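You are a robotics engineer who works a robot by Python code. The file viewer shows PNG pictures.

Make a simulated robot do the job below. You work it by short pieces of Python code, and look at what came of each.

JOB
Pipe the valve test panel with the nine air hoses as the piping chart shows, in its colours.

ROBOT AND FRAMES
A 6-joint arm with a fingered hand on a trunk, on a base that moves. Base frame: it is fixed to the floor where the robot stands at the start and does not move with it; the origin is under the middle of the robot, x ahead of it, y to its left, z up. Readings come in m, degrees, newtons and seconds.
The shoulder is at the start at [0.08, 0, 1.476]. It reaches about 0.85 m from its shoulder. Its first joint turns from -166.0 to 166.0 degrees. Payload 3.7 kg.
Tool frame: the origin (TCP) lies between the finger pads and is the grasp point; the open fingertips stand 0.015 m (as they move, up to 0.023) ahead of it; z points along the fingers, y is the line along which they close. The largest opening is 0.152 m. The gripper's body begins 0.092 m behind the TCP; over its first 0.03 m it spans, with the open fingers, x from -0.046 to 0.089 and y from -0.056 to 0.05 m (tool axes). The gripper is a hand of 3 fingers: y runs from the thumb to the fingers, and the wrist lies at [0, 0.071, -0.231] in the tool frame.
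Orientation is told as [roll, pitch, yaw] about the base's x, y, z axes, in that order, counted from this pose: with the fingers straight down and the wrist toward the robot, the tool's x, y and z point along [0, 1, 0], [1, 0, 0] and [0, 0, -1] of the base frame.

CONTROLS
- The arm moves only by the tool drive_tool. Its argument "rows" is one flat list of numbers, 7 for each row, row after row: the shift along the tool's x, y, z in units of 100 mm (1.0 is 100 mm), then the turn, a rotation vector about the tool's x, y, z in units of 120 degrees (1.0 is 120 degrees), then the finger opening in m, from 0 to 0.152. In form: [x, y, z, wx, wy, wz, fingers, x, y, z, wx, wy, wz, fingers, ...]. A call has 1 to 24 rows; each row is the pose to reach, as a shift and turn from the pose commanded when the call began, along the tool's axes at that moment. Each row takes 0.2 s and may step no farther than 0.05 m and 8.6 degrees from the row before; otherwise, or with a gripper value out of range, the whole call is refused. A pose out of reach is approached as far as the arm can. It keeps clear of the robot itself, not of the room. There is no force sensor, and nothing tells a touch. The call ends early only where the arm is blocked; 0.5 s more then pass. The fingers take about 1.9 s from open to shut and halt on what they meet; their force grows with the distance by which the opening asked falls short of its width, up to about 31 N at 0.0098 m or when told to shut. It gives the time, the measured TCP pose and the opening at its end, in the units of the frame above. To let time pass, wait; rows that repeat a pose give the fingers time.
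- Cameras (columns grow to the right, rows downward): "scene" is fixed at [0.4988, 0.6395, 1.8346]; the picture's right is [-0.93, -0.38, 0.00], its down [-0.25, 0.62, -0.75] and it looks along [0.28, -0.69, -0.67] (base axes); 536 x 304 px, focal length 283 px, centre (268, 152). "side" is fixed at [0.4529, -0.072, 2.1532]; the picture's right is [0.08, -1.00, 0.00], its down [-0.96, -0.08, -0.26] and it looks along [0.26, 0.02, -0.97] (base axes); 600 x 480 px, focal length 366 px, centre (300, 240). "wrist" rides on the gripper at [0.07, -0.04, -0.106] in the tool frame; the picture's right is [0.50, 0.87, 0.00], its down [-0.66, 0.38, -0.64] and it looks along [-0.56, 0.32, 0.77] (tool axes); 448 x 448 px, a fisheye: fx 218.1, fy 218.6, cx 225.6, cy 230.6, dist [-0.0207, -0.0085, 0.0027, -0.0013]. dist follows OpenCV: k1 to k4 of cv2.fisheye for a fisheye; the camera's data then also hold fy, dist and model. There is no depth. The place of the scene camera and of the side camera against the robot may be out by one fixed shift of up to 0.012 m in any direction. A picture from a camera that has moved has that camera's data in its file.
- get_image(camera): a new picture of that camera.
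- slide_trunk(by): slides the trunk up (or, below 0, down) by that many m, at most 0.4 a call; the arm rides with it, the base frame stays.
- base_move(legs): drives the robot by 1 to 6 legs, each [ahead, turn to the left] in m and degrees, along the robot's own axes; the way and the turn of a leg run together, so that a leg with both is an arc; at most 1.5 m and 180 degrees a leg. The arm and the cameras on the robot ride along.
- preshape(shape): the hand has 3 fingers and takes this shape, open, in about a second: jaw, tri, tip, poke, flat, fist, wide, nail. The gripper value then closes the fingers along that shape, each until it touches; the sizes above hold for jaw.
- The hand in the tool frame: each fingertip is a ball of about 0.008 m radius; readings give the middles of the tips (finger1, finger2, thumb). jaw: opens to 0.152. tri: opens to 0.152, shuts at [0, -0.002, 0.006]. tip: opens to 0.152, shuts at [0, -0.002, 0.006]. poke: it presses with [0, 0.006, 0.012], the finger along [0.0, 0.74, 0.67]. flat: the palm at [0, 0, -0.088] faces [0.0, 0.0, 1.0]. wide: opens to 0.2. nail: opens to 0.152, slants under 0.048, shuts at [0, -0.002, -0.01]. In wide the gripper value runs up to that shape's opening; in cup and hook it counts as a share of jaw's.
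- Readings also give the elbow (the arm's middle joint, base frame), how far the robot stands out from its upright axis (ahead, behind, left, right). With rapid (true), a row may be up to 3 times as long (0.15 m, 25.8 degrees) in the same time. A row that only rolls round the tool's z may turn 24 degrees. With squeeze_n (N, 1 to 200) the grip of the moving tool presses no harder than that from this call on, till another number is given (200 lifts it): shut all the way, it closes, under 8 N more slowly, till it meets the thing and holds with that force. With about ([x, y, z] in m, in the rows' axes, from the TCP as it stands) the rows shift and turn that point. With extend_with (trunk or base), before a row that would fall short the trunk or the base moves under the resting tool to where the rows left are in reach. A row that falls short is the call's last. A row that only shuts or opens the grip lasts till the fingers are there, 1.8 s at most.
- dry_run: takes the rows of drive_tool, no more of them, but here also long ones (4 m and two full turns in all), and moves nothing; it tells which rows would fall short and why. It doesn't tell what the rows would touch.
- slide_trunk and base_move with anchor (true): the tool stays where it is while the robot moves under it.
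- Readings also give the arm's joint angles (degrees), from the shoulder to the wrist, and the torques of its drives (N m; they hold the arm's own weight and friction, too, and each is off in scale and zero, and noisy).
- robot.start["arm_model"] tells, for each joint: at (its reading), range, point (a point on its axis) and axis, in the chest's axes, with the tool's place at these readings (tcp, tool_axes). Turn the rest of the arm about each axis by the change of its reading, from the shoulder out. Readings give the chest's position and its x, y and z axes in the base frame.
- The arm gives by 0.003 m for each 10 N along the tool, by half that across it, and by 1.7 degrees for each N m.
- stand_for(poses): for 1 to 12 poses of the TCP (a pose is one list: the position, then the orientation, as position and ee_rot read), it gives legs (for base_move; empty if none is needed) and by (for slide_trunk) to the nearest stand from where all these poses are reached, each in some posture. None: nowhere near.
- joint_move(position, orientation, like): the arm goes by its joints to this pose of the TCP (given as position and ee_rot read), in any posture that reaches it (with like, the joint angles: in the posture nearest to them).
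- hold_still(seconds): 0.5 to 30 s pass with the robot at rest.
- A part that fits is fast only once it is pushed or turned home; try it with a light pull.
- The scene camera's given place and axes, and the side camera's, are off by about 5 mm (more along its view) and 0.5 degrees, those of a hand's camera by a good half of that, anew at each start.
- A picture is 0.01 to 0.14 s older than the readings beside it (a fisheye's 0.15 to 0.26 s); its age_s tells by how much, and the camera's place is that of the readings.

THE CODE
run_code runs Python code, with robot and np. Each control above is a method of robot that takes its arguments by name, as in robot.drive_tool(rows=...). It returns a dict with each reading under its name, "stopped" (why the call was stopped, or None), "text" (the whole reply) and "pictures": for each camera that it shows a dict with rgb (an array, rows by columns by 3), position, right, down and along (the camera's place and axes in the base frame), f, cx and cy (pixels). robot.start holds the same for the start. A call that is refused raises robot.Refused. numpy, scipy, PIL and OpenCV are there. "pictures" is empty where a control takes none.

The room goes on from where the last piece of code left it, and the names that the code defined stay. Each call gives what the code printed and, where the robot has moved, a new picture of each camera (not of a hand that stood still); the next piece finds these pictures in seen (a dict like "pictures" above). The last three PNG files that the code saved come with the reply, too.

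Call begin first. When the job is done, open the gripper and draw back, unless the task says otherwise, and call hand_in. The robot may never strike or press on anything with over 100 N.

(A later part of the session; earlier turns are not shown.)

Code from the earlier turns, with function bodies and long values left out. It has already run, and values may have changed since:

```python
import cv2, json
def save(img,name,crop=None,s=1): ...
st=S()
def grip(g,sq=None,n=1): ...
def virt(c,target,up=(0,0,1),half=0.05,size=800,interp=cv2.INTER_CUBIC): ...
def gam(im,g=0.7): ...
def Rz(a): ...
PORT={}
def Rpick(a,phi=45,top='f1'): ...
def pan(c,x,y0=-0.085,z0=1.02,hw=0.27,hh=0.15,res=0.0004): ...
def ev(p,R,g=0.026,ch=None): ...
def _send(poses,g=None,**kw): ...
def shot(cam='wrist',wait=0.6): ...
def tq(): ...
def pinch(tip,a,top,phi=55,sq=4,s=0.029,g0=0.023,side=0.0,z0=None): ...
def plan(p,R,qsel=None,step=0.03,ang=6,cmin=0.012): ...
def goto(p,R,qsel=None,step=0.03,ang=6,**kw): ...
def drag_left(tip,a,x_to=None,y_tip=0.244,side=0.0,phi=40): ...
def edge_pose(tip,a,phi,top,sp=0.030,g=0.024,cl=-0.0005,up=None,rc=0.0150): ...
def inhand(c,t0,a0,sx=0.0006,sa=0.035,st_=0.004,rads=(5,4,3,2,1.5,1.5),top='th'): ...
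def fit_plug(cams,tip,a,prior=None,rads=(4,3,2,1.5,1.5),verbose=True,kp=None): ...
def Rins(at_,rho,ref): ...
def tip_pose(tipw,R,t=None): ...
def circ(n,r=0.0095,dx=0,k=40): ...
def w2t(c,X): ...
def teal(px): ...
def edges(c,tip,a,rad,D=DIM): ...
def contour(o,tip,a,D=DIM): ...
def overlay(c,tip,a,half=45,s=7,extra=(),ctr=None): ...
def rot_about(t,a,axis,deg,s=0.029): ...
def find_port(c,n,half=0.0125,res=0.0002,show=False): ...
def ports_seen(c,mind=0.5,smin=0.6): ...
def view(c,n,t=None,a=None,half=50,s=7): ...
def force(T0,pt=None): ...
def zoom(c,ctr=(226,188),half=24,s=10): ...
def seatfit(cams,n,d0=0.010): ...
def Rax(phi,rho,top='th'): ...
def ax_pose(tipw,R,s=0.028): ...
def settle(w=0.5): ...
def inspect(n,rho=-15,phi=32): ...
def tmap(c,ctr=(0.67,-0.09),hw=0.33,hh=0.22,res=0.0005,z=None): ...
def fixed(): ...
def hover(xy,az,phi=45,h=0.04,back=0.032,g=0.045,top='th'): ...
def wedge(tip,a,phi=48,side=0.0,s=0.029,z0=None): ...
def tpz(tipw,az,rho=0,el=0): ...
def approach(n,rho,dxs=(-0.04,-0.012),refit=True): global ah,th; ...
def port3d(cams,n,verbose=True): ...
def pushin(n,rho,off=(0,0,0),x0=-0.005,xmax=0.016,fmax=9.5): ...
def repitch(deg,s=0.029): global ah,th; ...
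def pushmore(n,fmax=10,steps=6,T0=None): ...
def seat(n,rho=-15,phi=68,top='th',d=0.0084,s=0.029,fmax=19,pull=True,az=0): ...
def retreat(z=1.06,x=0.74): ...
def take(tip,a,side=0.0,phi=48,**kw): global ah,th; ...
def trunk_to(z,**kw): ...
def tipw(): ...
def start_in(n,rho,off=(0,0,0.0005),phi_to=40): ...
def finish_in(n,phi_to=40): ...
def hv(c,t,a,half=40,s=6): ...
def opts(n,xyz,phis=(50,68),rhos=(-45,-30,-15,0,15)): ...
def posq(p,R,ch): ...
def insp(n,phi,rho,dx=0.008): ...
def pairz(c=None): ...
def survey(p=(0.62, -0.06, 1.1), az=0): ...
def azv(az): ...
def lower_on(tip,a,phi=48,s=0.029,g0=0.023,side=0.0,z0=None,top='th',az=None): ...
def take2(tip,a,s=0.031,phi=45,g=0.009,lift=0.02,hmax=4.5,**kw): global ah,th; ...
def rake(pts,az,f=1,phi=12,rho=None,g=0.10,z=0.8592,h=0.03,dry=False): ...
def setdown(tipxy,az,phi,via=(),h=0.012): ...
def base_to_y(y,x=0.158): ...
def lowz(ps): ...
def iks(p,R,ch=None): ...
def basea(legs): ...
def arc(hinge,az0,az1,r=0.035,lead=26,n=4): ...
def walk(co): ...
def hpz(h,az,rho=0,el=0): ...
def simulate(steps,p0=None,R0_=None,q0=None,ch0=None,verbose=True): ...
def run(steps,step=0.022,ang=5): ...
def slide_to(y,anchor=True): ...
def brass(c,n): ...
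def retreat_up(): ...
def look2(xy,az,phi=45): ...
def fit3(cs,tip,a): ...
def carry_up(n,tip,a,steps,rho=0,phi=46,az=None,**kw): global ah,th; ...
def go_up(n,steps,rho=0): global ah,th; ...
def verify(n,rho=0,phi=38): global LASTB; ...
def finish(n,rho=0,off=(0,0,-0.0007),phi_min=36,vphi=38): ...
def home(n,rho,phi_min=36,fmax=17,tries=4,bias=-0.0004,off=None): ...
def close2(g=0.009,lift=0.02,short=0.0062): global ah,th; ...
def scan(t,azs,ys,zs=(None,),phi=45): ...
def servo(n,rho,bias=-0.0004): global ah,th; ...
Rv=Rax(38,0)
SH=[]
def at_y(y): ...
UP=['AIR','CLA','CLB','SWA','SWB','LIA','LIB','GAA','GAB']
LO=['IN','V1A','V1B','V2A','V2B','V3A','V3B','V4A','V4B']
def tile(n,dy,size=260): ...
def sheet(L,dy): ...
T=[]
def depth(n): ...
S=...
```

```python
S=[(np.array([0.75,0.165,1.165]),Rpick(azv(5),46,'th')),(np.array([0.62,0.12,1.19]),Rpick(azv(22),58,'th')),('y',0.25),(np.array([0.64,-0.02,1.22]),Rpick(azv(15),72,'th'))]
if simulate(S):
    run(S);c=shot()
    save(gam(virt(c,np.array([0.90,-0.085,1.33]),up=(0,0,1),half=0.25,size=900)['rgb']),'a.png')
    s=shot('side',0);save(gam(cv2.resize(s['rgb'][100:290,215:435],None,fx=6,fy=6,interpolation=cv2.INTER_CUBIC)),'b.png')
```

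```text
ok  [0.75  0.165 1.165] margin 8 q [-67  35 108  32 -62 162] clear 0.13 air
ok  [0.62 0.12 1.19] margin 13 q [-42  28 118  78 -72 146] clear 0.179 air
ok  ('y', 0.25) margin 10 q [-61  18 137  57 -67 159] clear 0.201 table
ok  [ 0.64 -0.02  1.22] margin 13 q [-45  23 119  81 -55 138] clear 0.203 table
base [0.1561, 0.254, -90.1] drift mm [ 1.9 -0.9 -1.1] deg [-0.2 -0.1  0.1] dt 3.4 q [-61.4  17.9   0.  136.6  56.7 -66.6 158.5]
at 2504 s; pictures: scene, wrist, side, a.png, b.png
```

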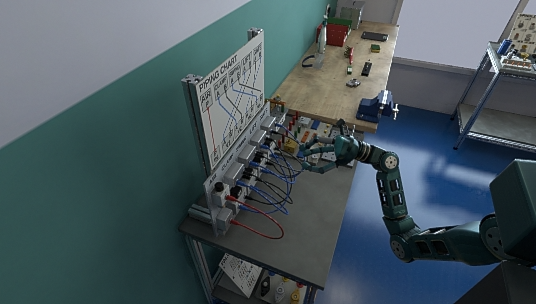

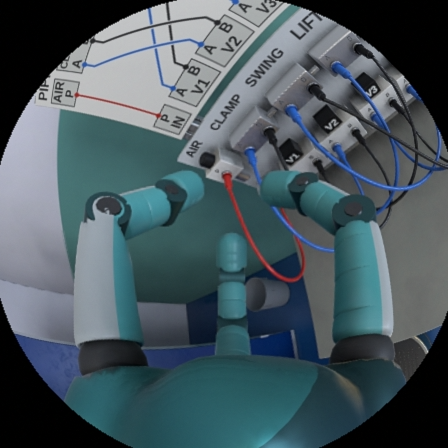

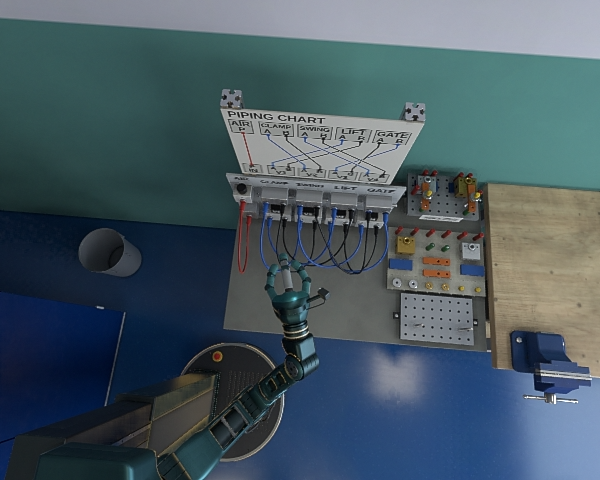

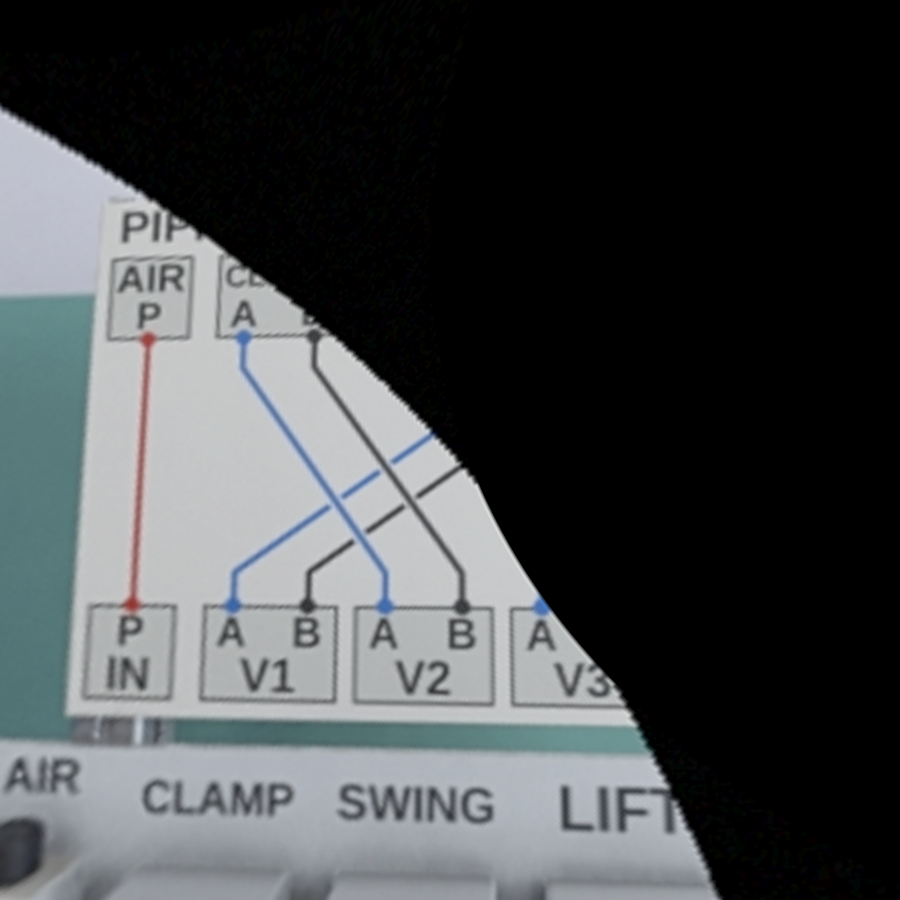

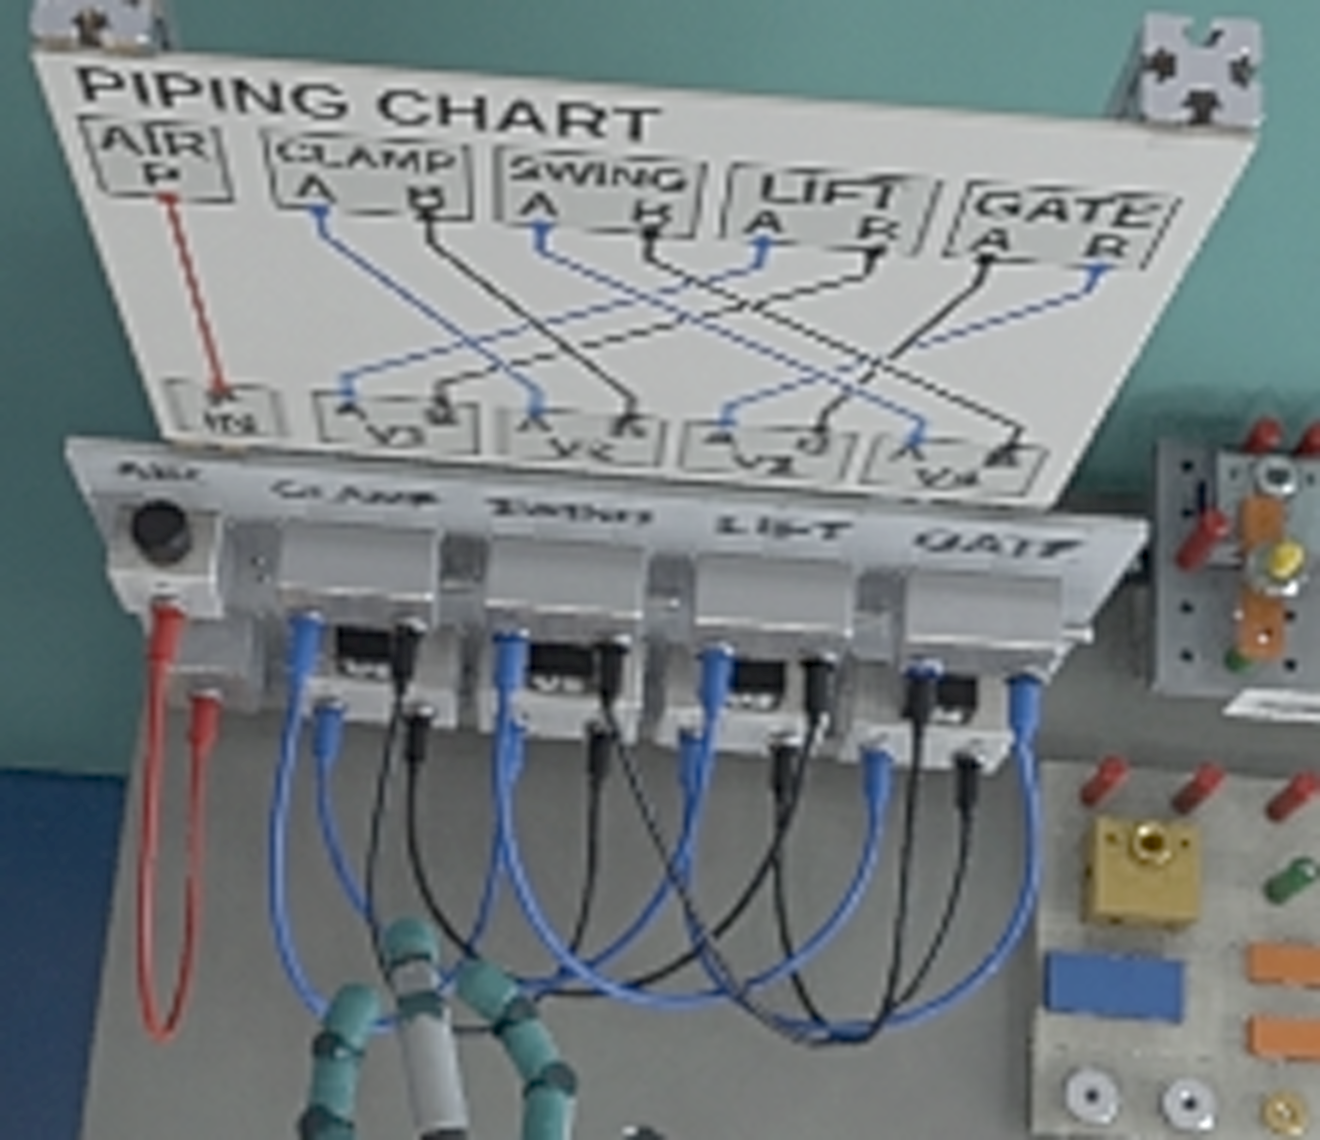

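```python
S=[(np.array([0.53,0.0,1.22]),Rpick(azv(35),62,'th')),('y',0.20),(np.array([0.50,0.10,1.22]),Rpick(azv(45),62,'th'))]
if simulate(S): run(S)
grip(0.15,n=8)
print(robot.hold_still(seconds=8)['text'][:200])
s=shot('side',0);s0=robot.start['pictures'].get('side') if robot.start.get('pictures') else None
cr=lambda im: gam(cv2.resize(im[150:370,205:505],None,fx=2.6,fy=2.6,interpolation=cv2.INTER_CUBIC))
save(np.hstack([cr(s0['rgb']),cr(s['rgb'])]) if s0 else cr(s['rgb']),'a.png'); save(fixed(),'b.png'); print(st.r['grip_width'])
```

```text
ok  [0.53 0.   1.22] margin 23 q [-30  28 122 100 -82 149] clear 0.219 table
ok  ('y', 0.2) margin 16 q [-35  23 131  95 -79 154] clear 0.23 table
ok  [0.5  0.1  1.22] margin 4 q [-43  18 143  96 -79 160] clear 0.222 table
base [0.1551, 0.1956, -89.8] drift mm [-1.7  2.2 -0.4] deg [ 0.1 -0.1  0. ] dt 1.9 q [-35.5  22.7   0.  132.4  94.7 -78.7 154.5]
clock: 2519.9
position: [0.501, 0.0985, 1.2202]
ee_rot: [0.3, 62.0, -134.8]
grip_width: 0.1496
shape: tri
fingertips: [[0.0731, 0.0417, 0.0063], [-0.0724, 0.0413, 0.0059], [-0.0004, -0.0829, 0.0059]]

0.1496
at 2520 s; pictures: scene, wrist, side, a.png, b.png
```

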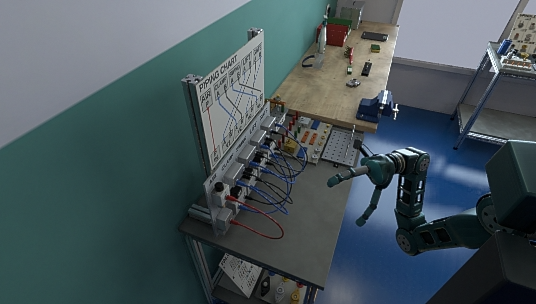

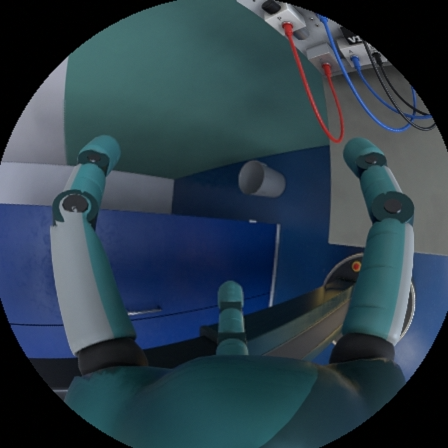

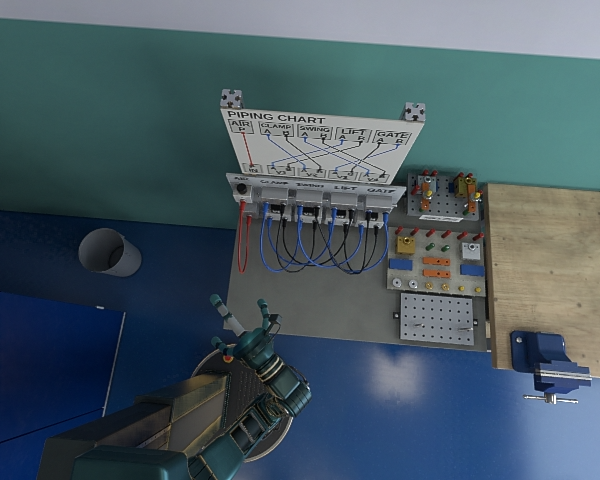

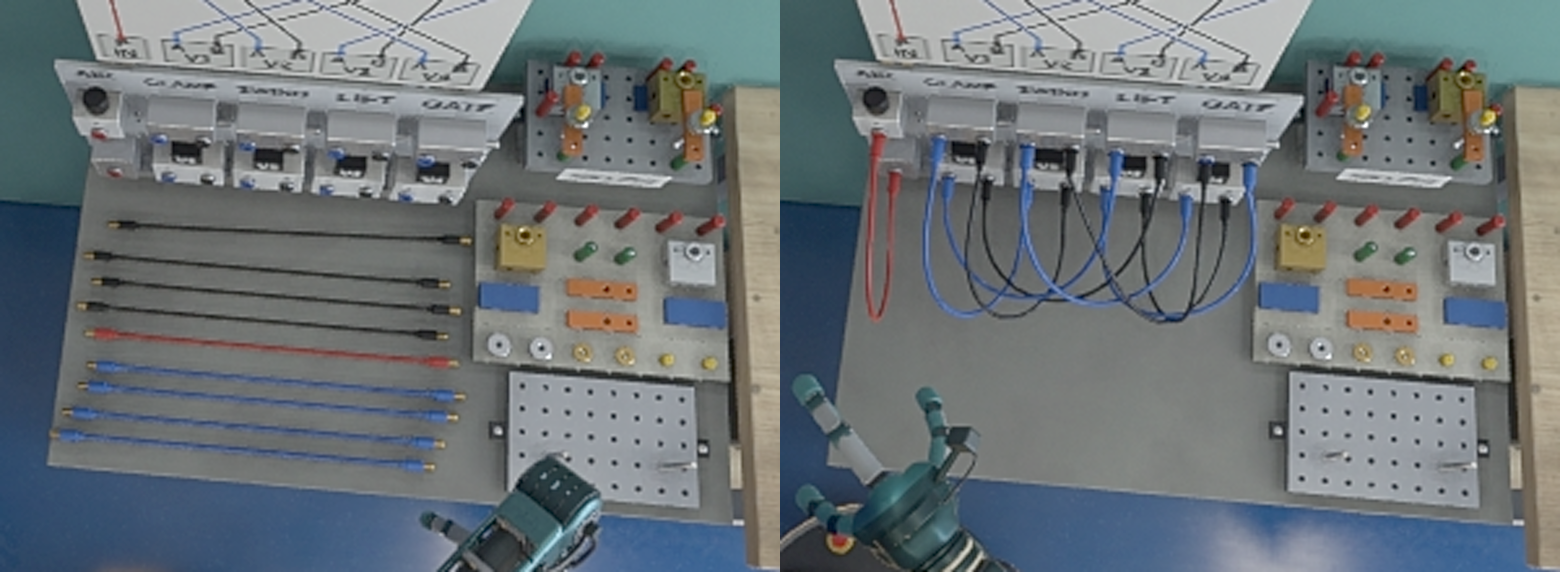

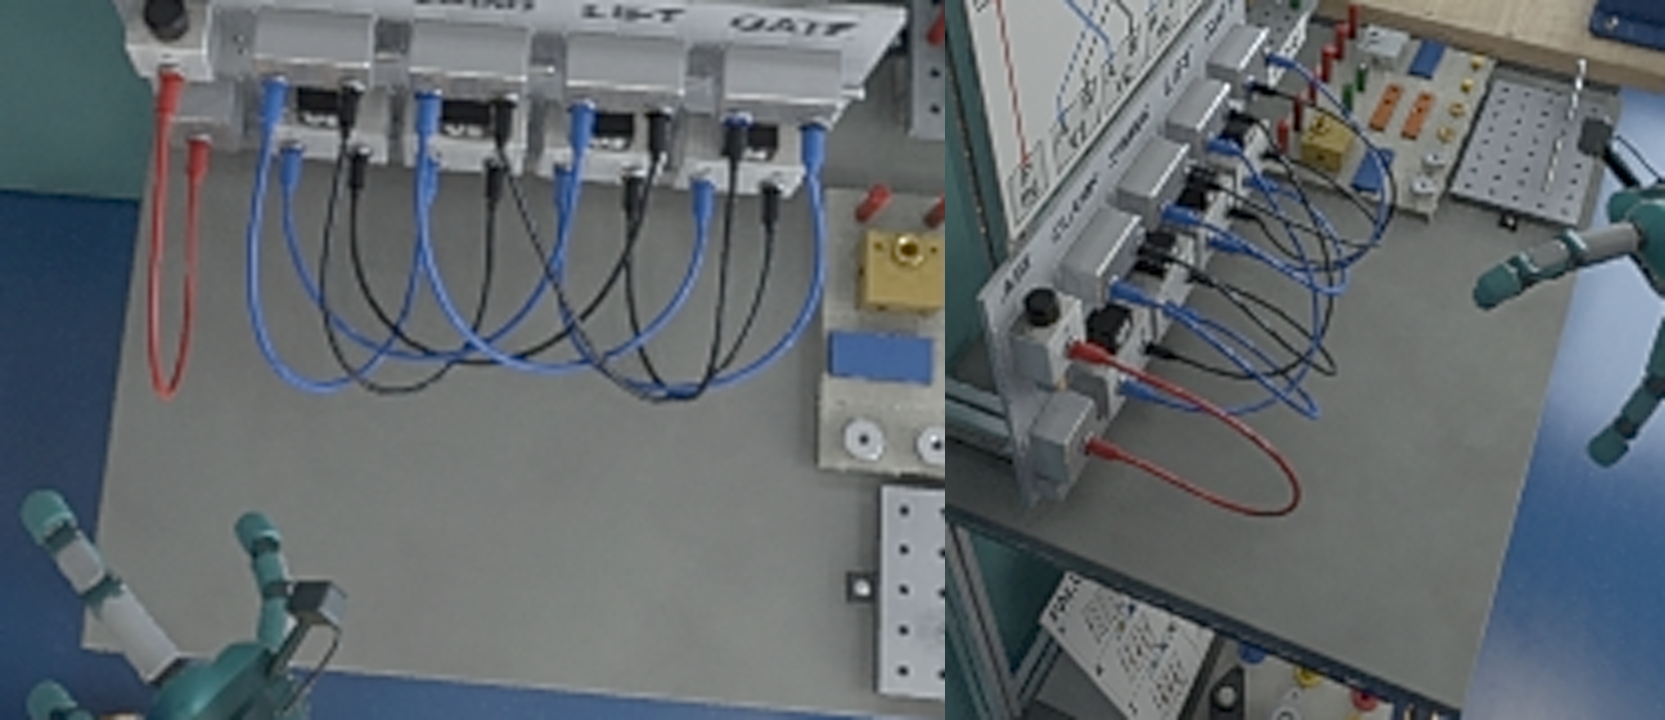

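Request:
hand_in()

```text
Handed in.
```

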